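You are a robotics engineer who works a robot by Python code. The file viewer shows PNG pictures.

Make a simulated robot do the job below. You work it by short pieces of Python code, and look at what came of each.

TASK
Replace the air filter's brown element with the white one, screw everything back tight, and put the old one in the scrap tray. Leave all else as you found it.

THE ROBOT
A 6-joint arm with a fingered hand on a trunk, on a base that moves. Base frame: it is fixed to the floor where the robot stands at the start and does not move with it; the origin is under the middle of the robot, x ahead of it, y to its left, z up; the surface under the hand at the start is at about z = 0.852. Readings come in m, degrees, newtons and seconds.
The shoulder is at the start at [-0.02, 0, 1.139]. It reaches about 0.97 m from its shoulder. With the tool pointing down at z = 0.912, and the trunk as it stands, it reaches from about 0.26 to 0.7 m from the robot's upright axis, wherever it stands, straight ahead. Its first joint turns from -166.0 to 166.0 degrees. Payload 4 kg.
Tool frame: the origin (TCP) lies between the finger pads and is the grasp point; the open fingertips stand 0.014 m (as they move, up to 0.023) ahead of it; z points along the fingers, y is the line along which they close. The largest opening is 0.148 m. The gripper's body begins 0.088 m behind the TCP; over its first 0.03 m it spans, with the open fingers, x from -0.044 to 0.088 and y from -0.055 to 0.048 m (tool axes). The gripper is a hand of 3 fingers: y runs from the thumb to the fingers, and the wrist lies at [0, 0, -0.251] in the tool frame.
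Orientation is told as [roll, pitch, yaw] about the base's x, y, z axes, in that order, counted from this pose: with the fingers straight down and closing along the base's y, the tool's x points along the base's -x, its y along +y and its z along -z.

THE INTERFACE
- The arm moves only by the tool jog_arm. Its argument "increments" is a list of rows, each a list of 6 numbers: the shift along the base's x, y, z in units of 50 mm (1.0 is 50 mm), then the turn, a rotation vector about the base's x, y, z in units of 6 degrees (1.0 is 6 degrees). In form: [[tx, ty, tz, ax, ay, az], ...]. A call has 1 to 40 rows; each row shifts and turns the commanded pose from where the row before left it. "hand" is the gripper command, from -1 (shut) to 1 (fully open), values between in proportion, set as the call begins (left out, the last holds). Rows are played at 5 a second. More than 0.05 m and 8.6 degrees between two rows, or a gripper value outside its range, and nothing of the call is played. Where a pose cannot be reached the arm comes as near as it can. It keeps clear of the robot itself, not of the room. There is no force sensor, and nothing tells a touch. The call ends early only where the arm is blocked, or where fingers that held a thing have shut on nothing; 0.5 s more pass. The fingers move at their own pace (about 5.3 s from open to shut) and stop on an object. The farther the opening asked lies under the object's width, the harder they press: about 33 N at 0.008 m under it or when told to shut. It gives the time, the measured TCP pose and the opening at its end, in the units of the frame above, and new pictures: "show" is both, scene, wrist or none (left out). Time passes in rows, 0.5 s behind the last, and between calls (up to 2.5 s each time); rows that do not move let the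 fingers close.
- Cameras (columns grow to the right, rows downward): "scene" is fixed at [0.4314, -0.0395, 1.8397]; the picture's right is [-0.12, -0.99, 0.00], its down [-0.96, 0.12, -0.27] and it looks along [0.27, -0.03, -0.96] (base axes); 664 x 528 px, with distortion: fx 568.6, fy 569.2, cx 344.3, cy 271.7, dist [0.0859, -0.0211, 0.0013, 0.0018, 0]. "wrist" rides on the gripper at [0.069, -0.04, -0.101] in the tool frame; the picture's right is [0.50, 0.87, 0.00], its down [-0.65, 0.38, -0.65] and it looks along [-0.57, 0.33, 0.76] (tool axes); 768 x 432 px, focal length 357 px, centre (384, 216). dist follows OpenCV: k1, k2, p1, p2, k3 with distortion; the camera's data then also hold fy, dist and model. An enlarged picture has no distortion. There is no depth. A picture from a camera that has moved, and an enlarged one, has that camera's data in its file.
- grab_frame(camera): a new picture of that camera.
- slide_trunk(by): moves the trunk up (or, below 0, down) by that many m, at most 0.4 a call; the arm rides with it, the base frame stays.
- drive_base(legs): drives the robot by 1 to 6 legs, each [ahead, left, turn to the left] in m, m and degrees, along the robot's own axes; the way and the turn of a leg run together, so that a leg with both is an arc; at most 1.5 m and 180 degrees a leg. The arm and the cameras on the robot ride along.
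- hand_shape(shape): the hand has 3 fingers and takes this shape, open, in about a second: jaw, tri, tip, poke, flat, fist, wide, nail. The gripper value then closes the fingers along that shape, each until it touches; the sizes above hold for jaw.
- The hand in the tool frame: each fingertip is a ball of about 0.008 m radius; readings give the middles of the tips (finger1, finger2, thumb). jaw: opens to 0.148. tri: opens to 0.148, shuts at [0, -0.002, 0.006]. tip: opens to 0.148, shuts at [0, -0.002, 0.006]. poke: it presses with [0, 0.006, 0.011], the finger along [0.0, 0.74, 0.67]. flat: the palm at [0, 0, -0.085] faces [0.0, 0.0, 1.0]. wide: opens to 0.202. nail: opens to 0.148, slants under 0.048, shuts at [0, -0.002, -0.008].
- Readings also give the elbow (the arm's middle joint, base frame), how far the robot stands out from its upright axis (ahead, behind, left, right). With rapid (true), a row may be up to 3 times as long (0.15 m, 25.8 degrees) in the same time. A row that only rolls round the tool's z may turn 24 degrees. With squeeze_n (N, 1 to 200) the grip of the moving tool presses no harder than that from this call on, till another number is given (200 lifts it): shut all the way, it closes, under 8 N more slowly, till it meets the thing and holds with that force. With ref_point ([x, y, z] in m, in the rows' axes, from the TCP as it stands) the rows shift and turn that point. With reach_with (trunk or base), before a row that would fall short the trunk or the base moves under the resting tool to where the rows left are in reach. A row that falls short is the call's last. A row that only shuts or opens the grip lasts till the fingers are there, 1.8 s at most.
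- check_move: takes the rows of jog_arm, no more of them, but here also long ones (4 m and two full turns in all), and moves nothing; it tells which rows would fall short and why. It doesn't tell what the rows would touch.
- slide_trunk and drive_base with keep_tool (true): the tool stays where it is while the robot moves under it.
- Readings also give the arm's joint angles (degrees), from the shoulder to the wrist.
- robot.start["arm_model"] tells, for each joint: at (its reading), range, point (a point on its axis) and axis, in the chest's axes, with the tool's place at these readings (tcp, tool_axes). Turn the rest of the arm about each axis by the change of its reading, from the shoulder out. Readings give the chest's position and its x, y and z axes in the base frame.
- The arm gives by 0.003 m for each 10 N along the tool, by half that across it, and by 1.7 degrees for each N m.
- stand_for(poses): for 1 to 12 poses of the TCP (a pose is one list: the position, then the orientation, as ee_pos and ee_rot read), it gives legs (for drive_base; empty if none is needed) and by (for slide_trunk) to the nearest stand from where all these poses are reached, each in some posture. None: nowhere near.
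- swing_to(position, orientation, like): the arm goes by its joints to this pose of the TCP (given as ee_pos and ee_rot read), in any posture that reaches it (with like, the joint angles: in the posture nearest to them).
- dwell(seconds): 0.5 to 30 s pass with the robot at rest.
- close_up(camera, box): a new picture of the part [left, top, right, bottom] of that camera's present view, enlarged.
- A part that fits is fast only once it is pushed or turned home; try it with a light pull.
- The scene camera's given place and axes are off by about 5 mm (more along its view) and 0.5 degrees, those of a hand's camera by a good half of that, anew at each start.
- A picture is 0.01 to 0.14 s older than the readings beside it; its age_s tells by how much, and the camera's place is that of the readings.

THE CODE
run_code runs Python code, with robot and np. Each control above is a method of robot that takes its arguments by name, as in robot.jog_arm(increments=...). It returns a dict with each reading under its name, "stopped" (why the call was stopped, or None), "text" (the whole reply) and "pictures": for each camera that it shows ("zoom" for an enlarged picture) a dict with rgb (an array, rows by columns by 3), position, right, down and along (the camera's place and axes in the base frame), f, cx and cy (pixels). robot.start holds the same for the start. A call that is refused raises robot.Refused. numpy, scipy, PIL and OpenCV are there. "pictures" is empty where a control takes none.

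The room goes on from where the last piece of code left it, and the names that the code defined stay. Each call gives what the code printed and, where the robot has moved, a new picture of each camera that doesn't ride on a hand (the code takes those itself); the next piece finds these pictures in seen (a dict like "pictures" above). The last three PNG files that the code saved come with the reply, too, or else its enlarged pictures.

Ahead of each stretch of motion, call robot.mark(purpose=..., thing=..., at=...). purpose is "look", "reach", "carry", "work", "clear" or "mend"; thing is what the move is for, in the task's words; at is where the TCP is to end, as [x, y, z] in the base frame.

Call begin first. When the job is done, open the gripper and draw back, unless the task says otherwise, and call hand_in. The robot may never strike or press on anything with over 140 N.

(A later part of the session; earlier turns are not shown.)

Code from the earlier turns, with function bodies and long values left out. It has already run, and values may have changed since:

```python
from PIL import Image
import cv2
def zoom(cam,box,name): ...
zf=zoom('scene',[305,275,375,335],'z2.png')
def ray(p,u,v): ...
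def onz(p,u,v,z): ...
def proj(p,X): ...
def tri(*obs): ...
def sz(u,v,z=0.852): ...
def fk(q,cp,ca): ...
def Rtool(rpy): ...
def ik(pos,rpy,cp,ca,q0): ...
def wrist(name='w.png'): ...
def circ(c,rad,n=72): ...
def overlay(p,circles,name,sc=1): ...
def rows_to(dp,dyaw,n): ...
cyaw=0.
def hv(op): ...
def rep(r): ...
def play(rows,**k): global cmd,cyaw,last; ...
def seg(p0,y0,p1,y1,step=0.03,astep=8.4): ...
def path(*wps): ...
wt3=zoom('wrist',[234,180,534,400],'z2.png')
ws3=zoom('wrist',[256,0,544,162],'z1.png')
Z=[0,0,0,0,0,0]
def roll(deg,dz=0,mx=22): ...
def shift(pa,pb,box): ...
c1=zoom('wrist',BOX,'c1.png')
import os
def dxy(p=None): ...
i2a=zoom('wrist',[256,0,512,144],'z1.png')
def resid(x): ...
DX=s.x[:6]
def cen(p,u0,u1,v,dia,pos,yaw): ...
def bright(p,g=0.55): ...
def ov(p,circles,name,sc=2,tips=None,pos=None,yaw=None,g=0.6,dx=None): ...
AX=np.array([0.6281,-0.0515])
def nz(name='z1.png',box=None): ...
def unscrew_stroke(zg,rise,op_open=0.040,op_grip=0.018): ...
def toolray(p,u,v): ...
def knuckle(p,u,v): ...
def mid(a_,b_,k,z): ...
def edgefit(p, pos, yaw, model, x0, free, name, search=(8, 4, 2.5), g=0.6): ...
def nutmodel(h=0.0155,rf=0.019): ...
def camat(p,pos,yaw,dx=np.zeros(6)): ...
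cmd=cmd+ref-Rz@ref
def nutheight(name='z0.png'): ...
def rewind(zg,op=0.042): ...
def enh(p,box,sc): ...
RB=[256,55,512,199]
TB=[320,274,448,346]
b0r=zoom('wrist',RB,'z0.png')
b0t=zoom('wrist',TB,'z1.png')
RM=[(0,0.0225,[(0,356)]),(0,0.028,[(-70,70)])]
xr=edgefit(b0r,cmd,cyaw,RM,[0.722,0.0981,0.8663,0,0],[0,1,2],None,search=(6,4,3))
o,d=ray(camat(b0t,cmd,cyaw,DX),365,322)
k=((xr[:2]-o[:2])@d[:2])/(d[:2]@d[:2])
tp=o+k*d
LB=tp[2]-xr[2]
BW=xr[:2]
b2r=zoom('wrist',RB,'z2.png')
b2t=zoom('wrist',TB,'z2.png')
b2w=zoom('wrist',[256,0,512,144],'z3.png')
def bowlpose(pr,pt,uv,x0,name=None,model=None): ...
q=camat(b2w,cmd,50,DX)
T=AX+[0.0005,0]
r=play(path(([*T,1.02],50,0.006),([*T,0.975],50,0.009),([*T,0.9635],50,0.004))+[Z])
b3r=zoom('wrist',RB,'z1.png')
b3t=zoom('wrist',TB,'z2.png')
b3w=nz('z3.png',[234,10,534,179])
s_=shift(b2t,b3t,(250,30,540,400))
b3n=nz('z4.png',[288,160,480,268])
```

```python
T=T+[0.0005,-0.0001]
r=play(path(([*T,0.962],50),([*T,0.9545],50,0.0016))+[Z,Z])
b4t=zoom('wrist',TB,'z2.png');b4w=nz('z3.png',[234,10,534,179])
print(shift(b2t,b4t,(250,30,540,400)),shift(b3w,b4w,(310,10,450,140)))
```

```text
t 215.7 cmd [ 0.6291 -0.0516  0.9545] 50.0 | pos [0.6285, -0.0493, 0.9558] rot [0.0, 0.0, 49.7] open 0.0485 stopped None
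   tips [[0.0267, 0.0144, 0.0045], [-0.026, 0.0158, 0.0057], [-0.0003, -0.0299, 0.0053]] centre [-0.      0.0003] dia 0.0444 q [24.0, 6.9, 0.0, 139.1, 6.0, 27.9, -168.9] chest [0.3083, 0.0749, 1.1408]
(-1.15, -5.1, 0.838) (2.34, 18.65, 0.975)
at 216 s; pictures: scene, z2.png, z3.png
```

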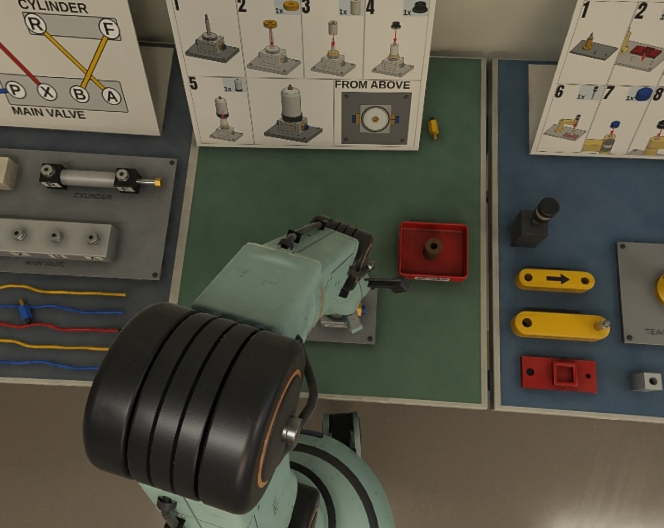

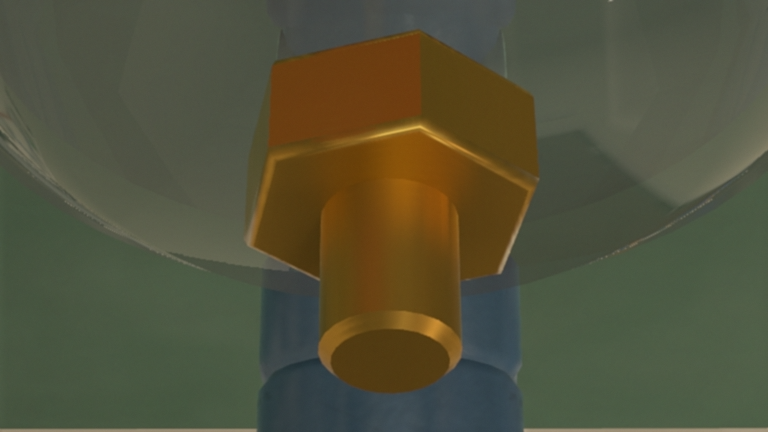

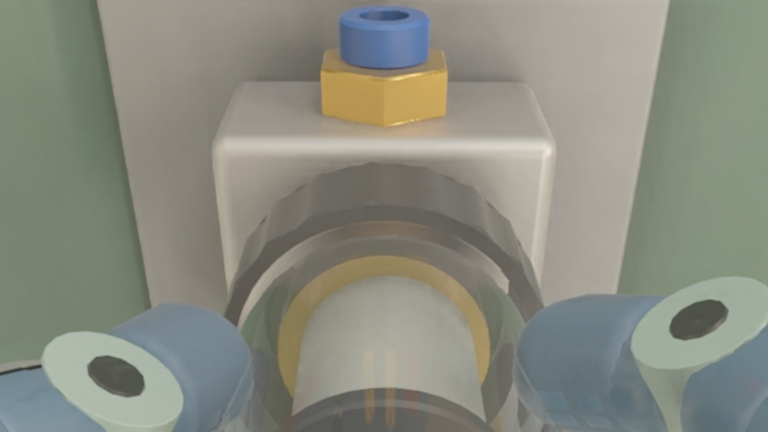

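```python
robot.mark(purpose='work',thing="air filter's bowl (screw on)",at=[*AX,0.949])
rows=[[0,0,-0.005,0,0,-a_/6] for a_ in (6,12)]+roll(-318,-0.0027,20)
r=play(rows)
b5t=zoom('wrist',TB,'z2.png');b5w=nz('z3.png',[234,10,534,179]);b5=nz('z1.png',[100,50,668,370])
print(shift(b4t,b5t,(250,30,540,400)))
```

```text
t 220.0 cmd [ 0.6291 -0.0516  0.9513] -286.0 | pos [0.6295, -0.0505, 0.9537] rot [0.2, -0.1, 73.9] open 0.048 stopped None
   tips [[0.0267, 0.0148, 0.005], [-0.026, 0.0158, 0.0057], [-0.0003, -0.0299, 0.0053]] centre [0.0001 0.0004] dia 0.0446 q [23.9, 7.4, 0.0, 139.0, 6.0, 27.7, 167.0] chest [0.308, 0.0748, 1.1408]
(4.37, 4.77, 0.736)
at 220 s; pictures: scene, z2.png, z3.png, z1.png
```

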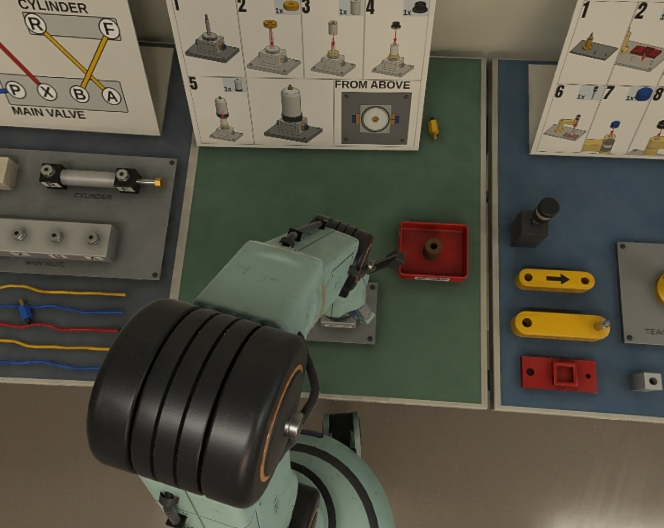

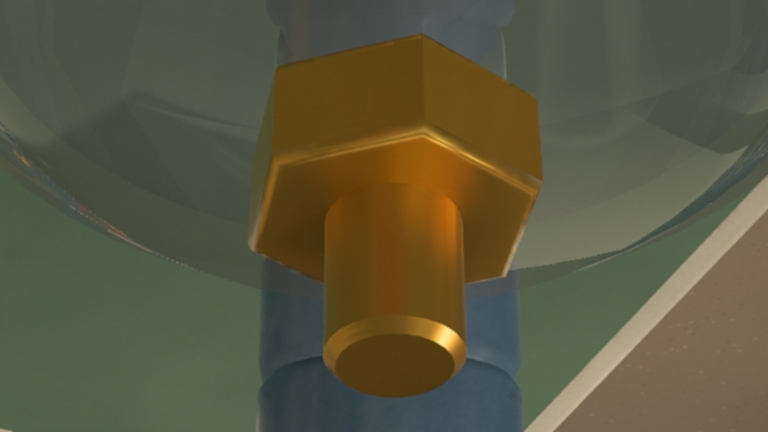

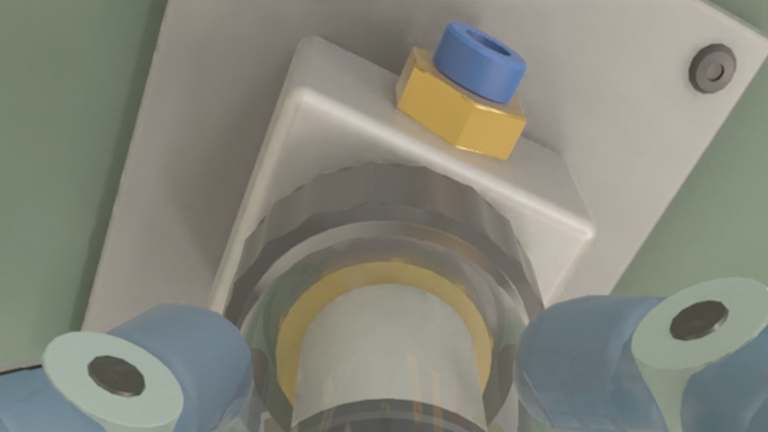

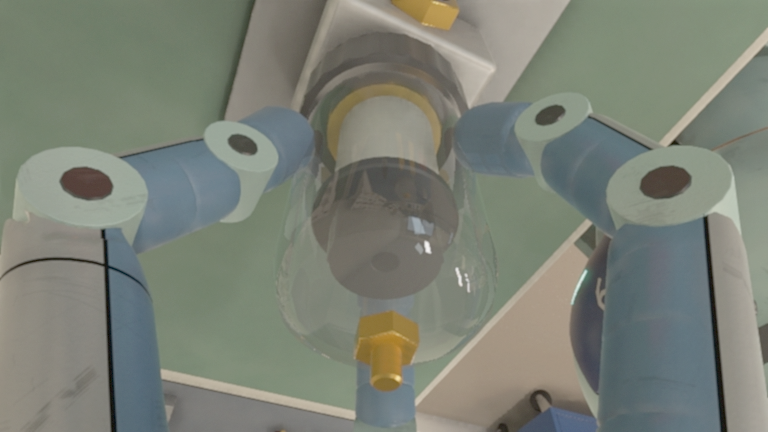

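```python
def bowlheight():
    p=zoom('wrist',[256,215,512,359],'z0.png');Image.fromarray(bright(p)['rgb']).save('z0.png');p['cmd']=cmd.copy();p['yaw']=cyaw;return p
T=np.array([0.6286,-0.0517])
play([[*((np.array([*T,0.954])-cmd)/.05),0,0,0]]+[Z]*3,hand=hv(0.066))
play(roll(50-cyaw))
u2=bowlheight()
r=play([Z],hand=-1)
b6t=zoom('wrist',TB,'z1.png')
r=play(roll(-336,-0.0033,20))
b7t=zoom('wrist',TB,'z2.png')
print(shift(b6t,b7t,(250,40,540,390)))
```

```text
t 221.2 cmd [ 0.6286 -0.0517  0.954 ] -286.0 | pos [0.6298, -0.0499, 0.9553] rot [0.2, -0.1, 74.0] open 0.0665 stopped None
   tips [[0.0348, 0.02, 0.0065], [-0.0358, 0.0216, 0.0059], [-0.0003, -0.0408, 0.006]] centre [-0.001   0.0001] dia 0.0658 q [24.0, 7.3, 0.0, 139.0, 6.1, 27.9, 166.7] chest [0.3084, 0.0752, 1.1408]
t 225.0 cmd [ 0.6286 -0.0517  0.954 ] 50.0 | pos [0.6299, -0.0496, 0.9554] rot [0.2, 0.0, 50.1] open 0.0652 stopped None
   tips [[0.0348, 0.02, 0.0065], [-0.0358, 0.0216, 0.0059], [-0.0003, -0.0408, 0.006]] centre [-0.001   0.0001] dia 0.0658 q [23.9, 7.2, 0.0, 139.0, 5.9, 27.9, -169.1] chest [0.3084, 0.0752, 1.1408]
t 226.3 cmd [ 0.6286 -0.0517  0.954 ] 50.0 | pos [0.6303, -0.0503, 0.9526] rot [0.3, 0.1, 50.0] open 0.0453 stopped None
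   tips [[0.0269, 0.0159, 0.0051], [-0.0256, 0.0143, 0.0041], [0.0005, -0.0287, 0.0046]] centre [0.0011 0.0011] dia 0.0436 q [23.9, 7.4, 0.0, 139.0, 5.9, 27.7, -168.9] chest [0.3087, 0.075, 1.1408]
t 230.3 cmd [ 0.6286 -0.0517  0.9507] -286.0 | pos [0.6288, -0.05, 0.9511] rot [-0.1, 0.0, 74.1] open 0.045 stopped None
   tips [[0.0258, 0.0157, 0.005], [-0.0265, 0.0159, 0.0051], [0.0005, -0.0287, 0.0046]] centre [-0.0004  0.0012] dia 0.0439 q [23.9, 7.7, 0.0, 139.3, 6.1, 26.9, 166.7] chest [0.3084, 0.0752, 1.1408]
(-8.18, 6.86, 0.78)
at 230 s; pictures: scene, z0.png, z1.png, z2.png
```

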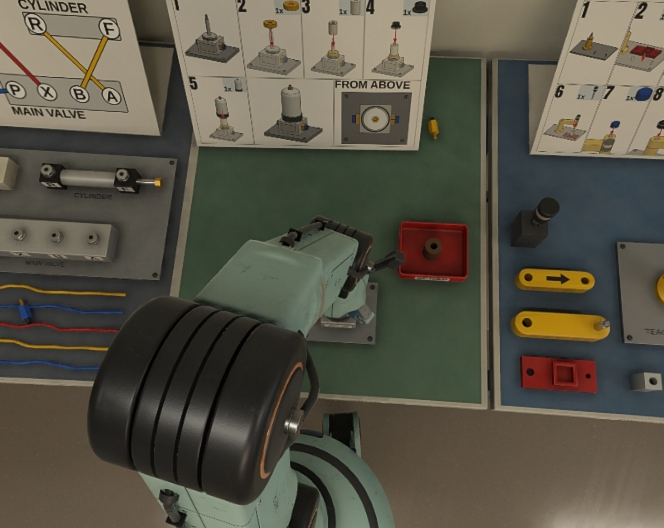

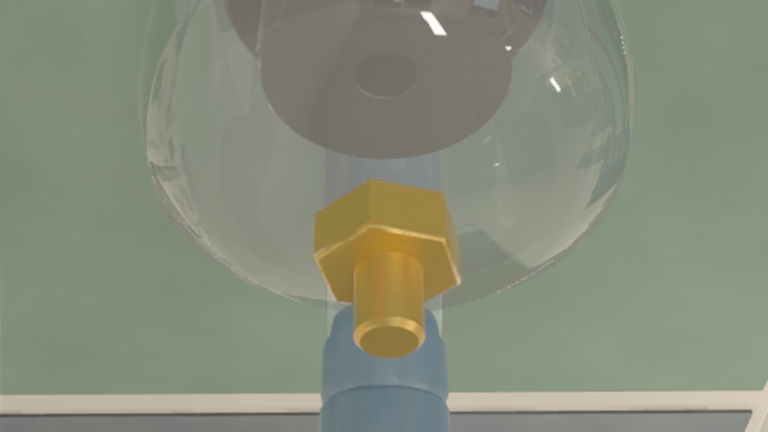

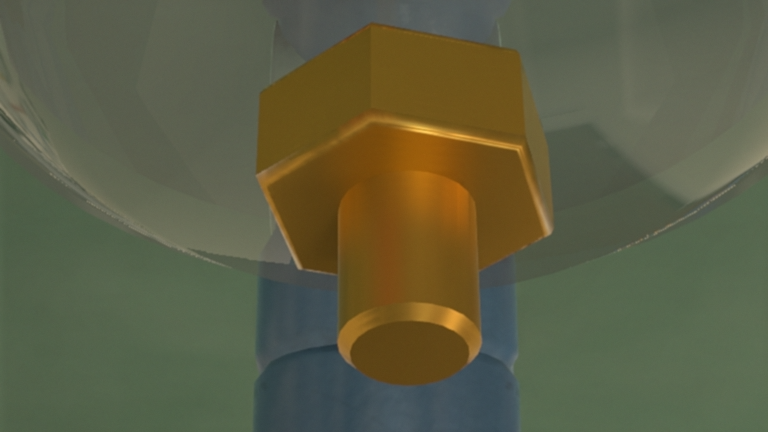

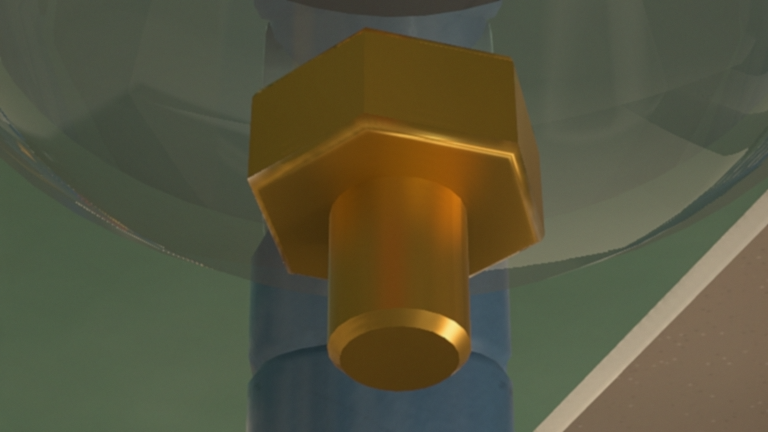

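```python
def tiph(p,pos,yaw,hole,tip):
    q=camat(p,pos,yaw,DX);h=onz(q,*hole,0.9721);o,d=ray(q,*tip);k=((h[:2]-o[:2])@d[:2])/(d[:2]@d[:2]);return h,round(float((o+k*d)[2]-0.9721),4)
print('start',tiph(wt3,[0.628,-0.053,0.962],-280,(380,83),(380,216)))
print('330 off',tiph(c1,[0.628,-0.053,0.9665],50,(378,72),(379,360)))
print('after stroke 1',tiph(u2,u2['cmd'],50,(386,74.5),(389.5,342)))
T=np.array([0.6282,-0.0517])
play([[*((np.array([*T,0.951])-cmd)/.05),0,0,0]]+[Z]*3,hand=hv(0.066))
play(roll(50-cyaw))
u3=bowlheight()
r=play([Z],hand=-1)
b8t=zoom('wrist',TB,'z1.png')
```

```text
start (array([ 0.6284, -0.0529,  0.9721]), 0.0286)
330 off (array([ 0.6286, -0.0512,  0.9721]), 0.0316)
after stroke 1 (array([ 0.6282, -0.0512,  0.9721]), 0.0325)
t 232.0 cmd [ 0.6282 -0.0517  0.951 ] -286.0 | pos [0.6283, -0.05, 0.9507] rot [-0.1, 0.0, 74.1] open 0.0665 stopped None
   tips [[0.0357, 0.0193, 0.0057], [-0.0362, 0.0199, 0.0063], [-0.0006, -0.0414, 0.0058]] centre [-0.0004 -0.0003] dia 0.0662 q [23.9, 7.6, 0.0, 139.5, 6.1, 26.8, 166.6] chest [0.3084, 0.0752, 1.1408]
t 235.8 cmd [ 0.6282 -0.0517  0.951 ] 50.0 | pos [0.6283, -0.0499, 0.9508] rot [0.3, 0.0, 50.3] open 0.0665 stopped None
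   tips [[0.0357, 0.0193, 0.0057], [-0.0362, 0.0199, 0.0063], [-0.0006, -0.0414, 0.0058]] centre [-0.0004 -0.0003] dia 0.0662 q [23.9, 7.7, 0.0, 139.3, 6.0, 27.2, -169.4] chest [0.3084, 0.0752, 1.1408]
t 237.3 cmd [ 0.6282 -0.0517  0.951 ] 50.0 | pos [0.6291, -0.0505, 0.9501] rot [0.1, 0.1, 50.0] open 0.0462 stopped None
   tips [[0.0259, 0.016, 0.0051], [-0.0258, 0.0144, 0.0046], [-0.0001, -0.0301, 0.005]] centre [ 0.0005 -0.0001] dia 0.0441 q [23.9, 7.8, 0.0, 139.3, 6.0, 27.0, -169.1] chest [0.3086, 0.075, 1.1408]
at 237 s; pictures: scene, z0.png, z1.png
```

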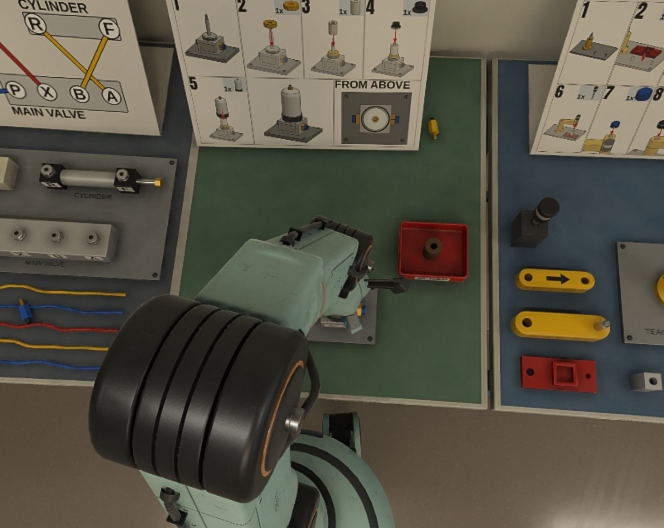

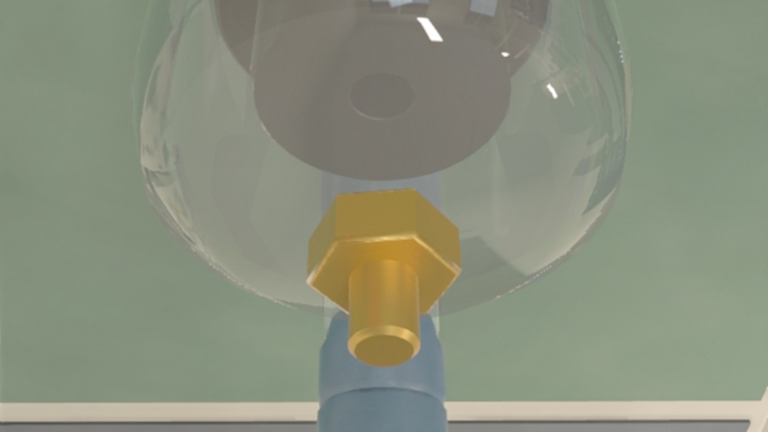

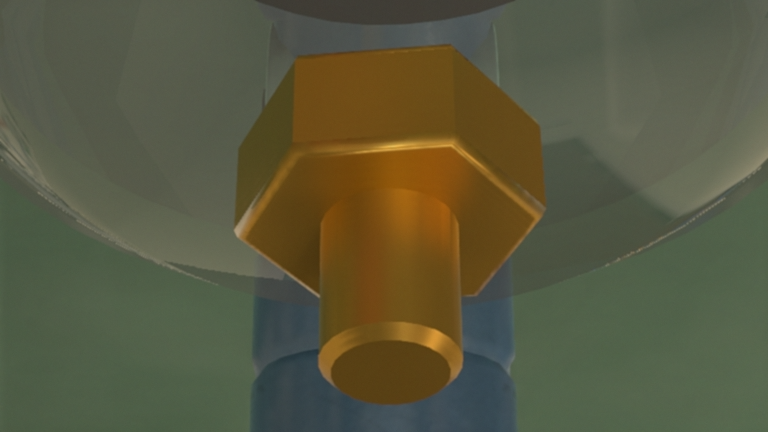

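```python
h,t_=tiph(u3,u3['cmd'],50,(382.5,96),(384,351));rem=(t_-0.0286)/0.003*360;print(h,t_,rem)
a_=float(np.clip(rem-15,40,130))
r=play(roll(-a_,-0.003*a_/360-0.0005,14)+[Z])
b9t=zoom('wrist',TB,'z1.png');u4=bowlheight()
print(shift(b8t,b9t,(240,40,545,390)))
```

```text
[ 0.6283 -0.051   0.9721] 0.0302 192.00000000000009
t 239.9 cmd [ 0.6282 -0.0517  0.9494] -80.0 | pos [0.6255, -0.0443, 0.9444] rot [-0.2, -0.2, -78.5] open 0.038 stopped None
   tips [[0.0176, -0.0141, -0.0034], [-0.0062, 0.0297, 0.0001], [-0.0003, -0.0268, 0.0032]] centre [-0.0066  0.0011] dia 0.0412 q [23.1, 8.0, 0.0, 140.3, 5.7, 25.7, -39.6] chest [0.3096, 0.078, 1.1418]
(14.76, 22.21, 0.202)
at 240 s; pictures: scene, z1.png, z0.png
```

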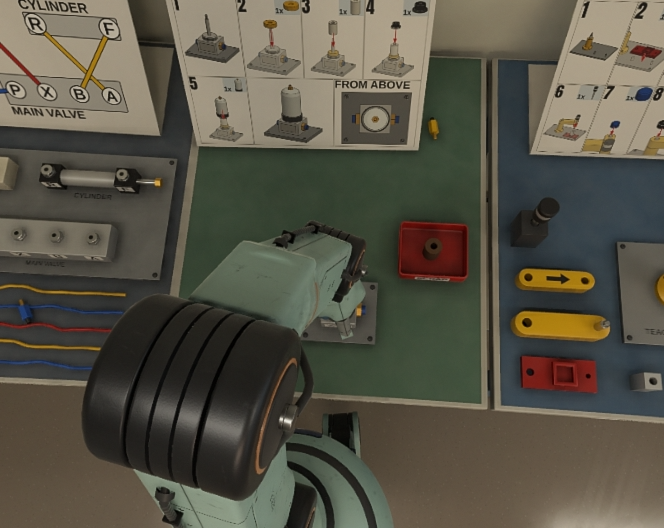

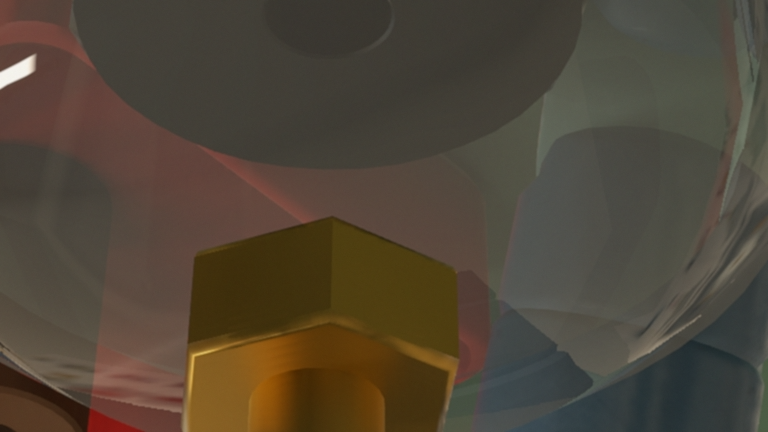

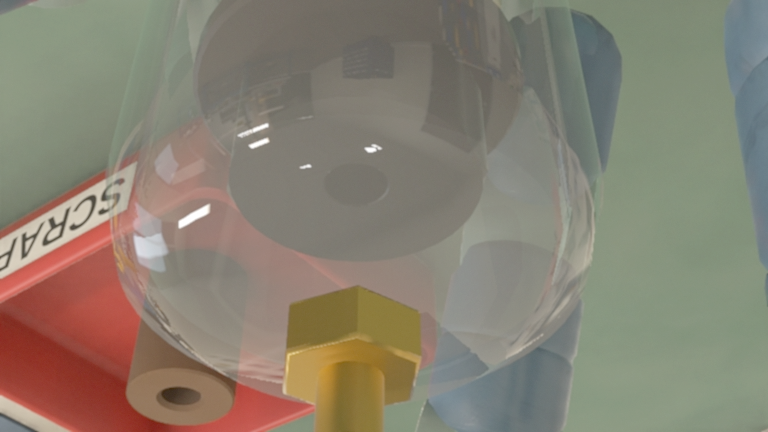

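```python
robot.mark(purpose='clear',thing="air filter's bowl",at=[*T,1.04])
r=play([Z],hand=hv(0.085))
u5=bowlheight();u5w=nz('z1.png',[256,0,544,162]);u5f=wrist('z2.png')
```

```text
t 241.1 cmd [ 0.6282 -0.0517  0.9494] -80.0 | pos [0.6282, -0.0506, 0.948] rot [0.0, 0.1, -80.1] open 0.0867 stopped None
   tips [[0.0439, 0.0258, 0.0066], [-0.0448, 0.025, 0.0058], [0.0006, -0.0516, 0.0062]] centre [-0.0002 -0.0003] dia 0.0866 q [24.0, 7.8, 0.0, 139.6, 6.5, 26.4, -39.6] chest [0.3087, 0.0751, 1.1422]
at 241 s; pictures: scene, z0.png, z1.png, z2.png
```

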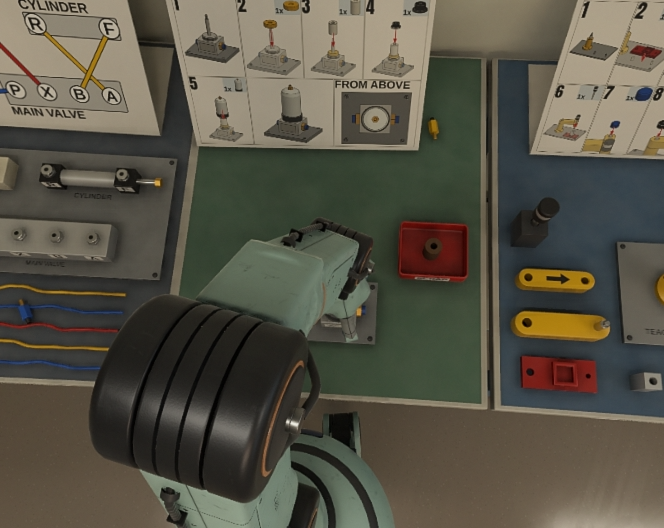

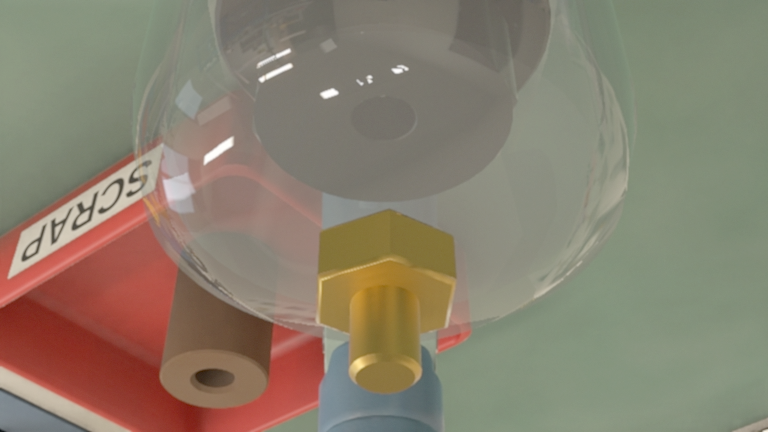

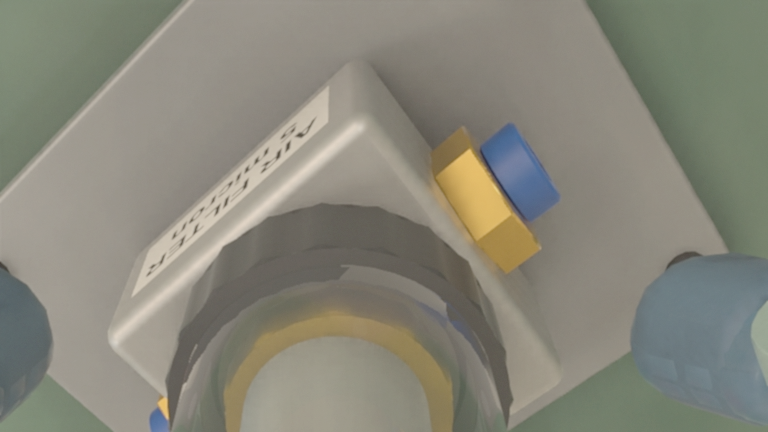

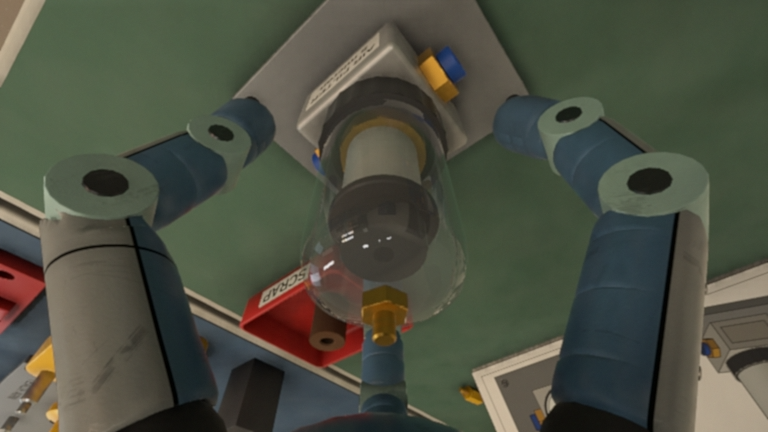

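```python
print('start',tiph(wt3,[0.628,-0.053,0.9639-0.0018],-280,(380,83),(380,216)))
print('330 off',tiph(c1,[0.628,-0.053,0.9685-0.0018],50,(378,72),(379,360)))
print('after 1',tiph(u2,[0.6286,-0.0517,0.9554-0.0018],50,(386,74.5),(389.5,342)))
print('after 2',tiph(u3,[0.6282,-0.0517,0.9508-0.0018],50,(382.5,96),(384,351)))
print('now',tiph(u5,[0.6282,-0.0517,0.948-0.0018],-80,(384,118),(385.5,377)))
ov(ws3,[((0.6283,-0.0517,0.8955),0.0285),((0.6283,-0.0517,0.9135),0.028),((0.6283,-0.0517,0.916),0.015)],'o1.png',sc=1,pos=[0.628,-0.053,0.962],yaw=-280)
ov(u5w,[((0.6283,-0.0517,0.8955),0.0285),((0.6283,-0.0517,0.9135),0.028),((0.6283,-0.0517,0.916),0.015)],'o2.png',sc=1,pos=[0.6282,-0.0517,0.9475],yaw=-80)
```

```text
start (array([ 0.6284, -0.0528,  0.9721]), 0.0286)
330 off (array([ 0.6286, -0.051 ,  0.9721]), 0.0316)
after 1 (array([ 0.6282, -0.0516,  0.9721]), 0.0324)
after 2 (array([ 0.6279, -0.053 ,  0.9721]), 0.0295)
now (array([ 0.6277, -0.0508,  0.9721]), 0.0289)
at 241 s; pictures: o1.png, o2.png
```

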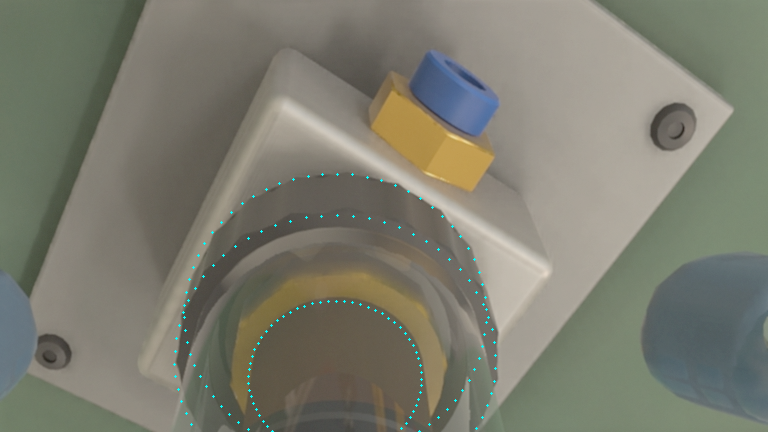

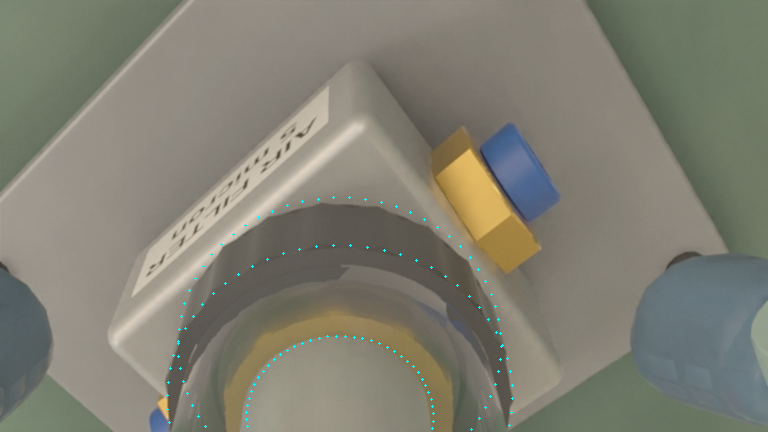

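```python
END=[0.56,-0.22,1.09]
robot.mark(purpose='clear',thing='air filter',at=END)
rows=path(([*T,1.035],-80,0.022),([0.62,-0.075,1.07],-80),(END,-80))
print(robot.check_move(increments=rows)['text'])
r=play(rows,hand=1)
fa=zoom('scene',[285,200,485,360],'z1.png')
fb=zoom('scene',[305,275,375,335],'z2.png')
wrist('z3.png');
```

```text
every row is in reach
fingertips at the last pose, as now bent (base frame): [[0.579, -0.171, 1.084], [0.593, -0.258, 1.084], [0.51, -0.227, 1.084]]
t 244.0 cmd [ 0.56 -0.22  1.09] -80.0 | pos [0.5598, -0.2178, 1.0889] rot [0.1, 0.1, -80.0] open 0.1467 stopped None
   tips [[0.0708, 0.0411, 0.0057], [-0.0711, 0.0412, 0.0061], [-0.0001, -0.0817, 0.0065]] centre [-0.0002  0.0002] dia 0.1478 q [56.2, -0.1, 0.0, 121.4, 7.1, 55.1, -70.1] chest [0.3088, 0.0756, 1.1422]
at 244 s; pictures: scene, z1.png, z2.png, z3.png
```

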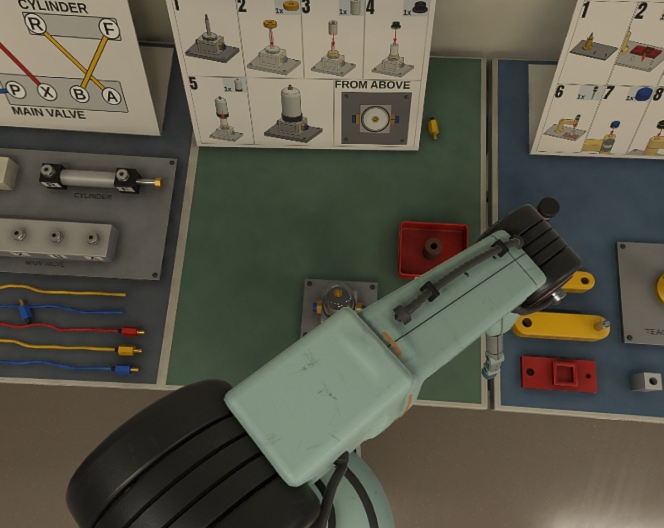

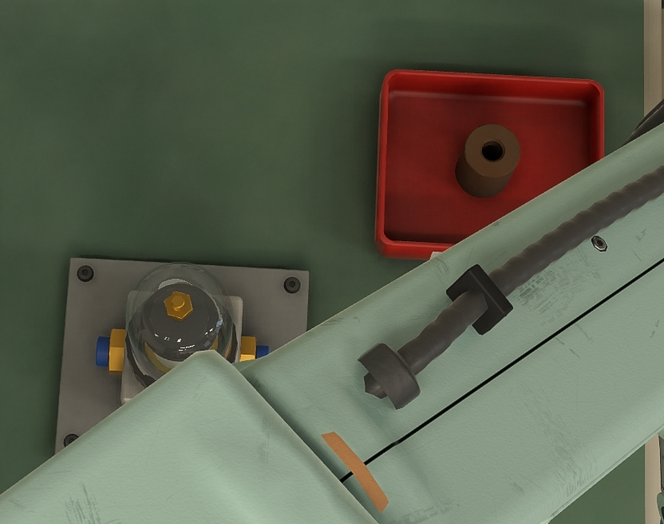

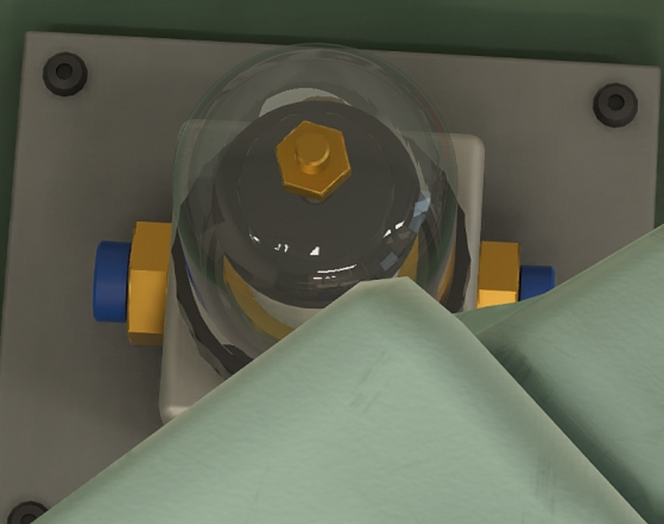

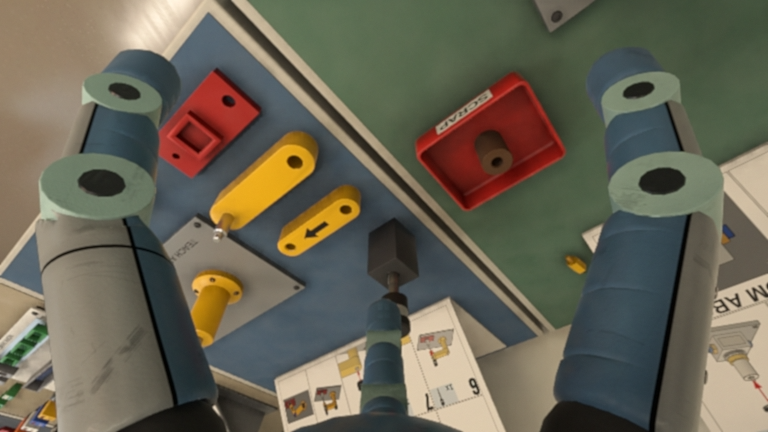

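```python
print('plate screw',shift(zf,fb,(35,45,95,105)),'bowl outline',shift(zf,fb,(200,50,430,85)),'tip',shift(zf,fb,(293,132,334,178)),'nut edge',shift(zf,fb,(210,100,275,200)))
Image.fromarray(np.hstack([cv2.resize(p['rgb'][30:260,160:470],None,fx=2.4,fy=2.4,interpolation=cv2.INTER_CUBIC) for p in (zf,fb)])).save('m.png')
```

```text
plate screw (0.03, 0.11, 0.995) bowl outline (-0.2, -0.05, 0.817) tip (0.1, -0.06, 0.821) nut edge (0.08, 0.1, 0.978)
at 244 s; pictures: m.png
```

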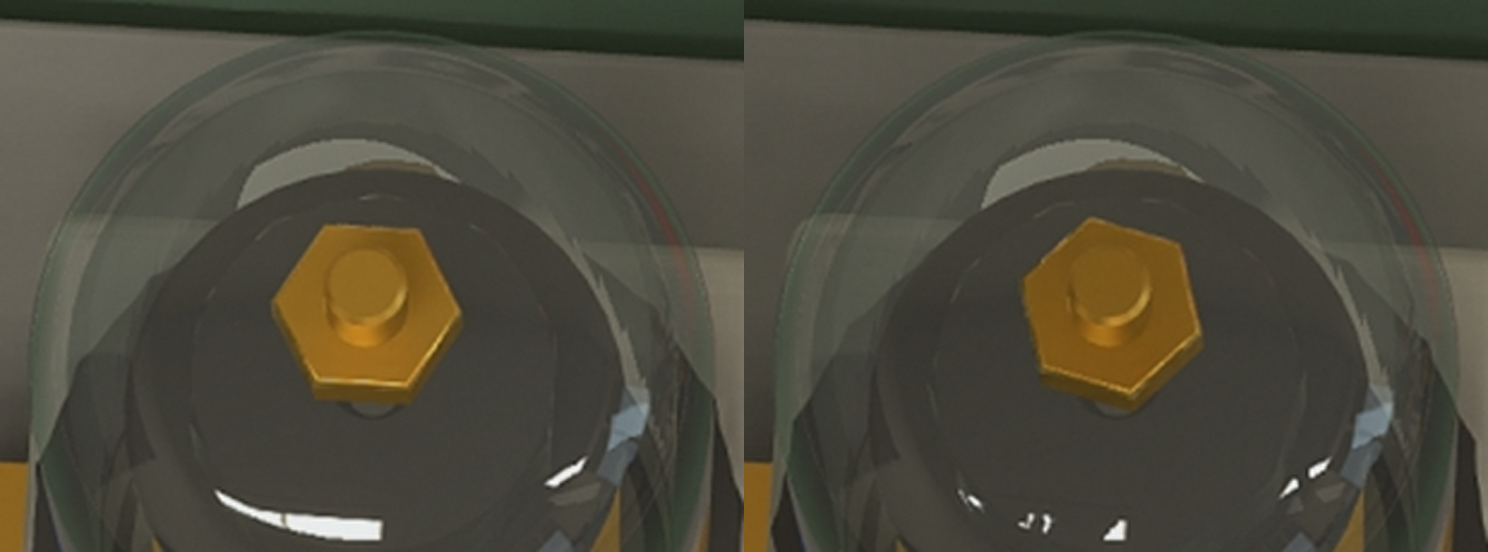

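Request:
hand_in()

```text
Handed in.
```

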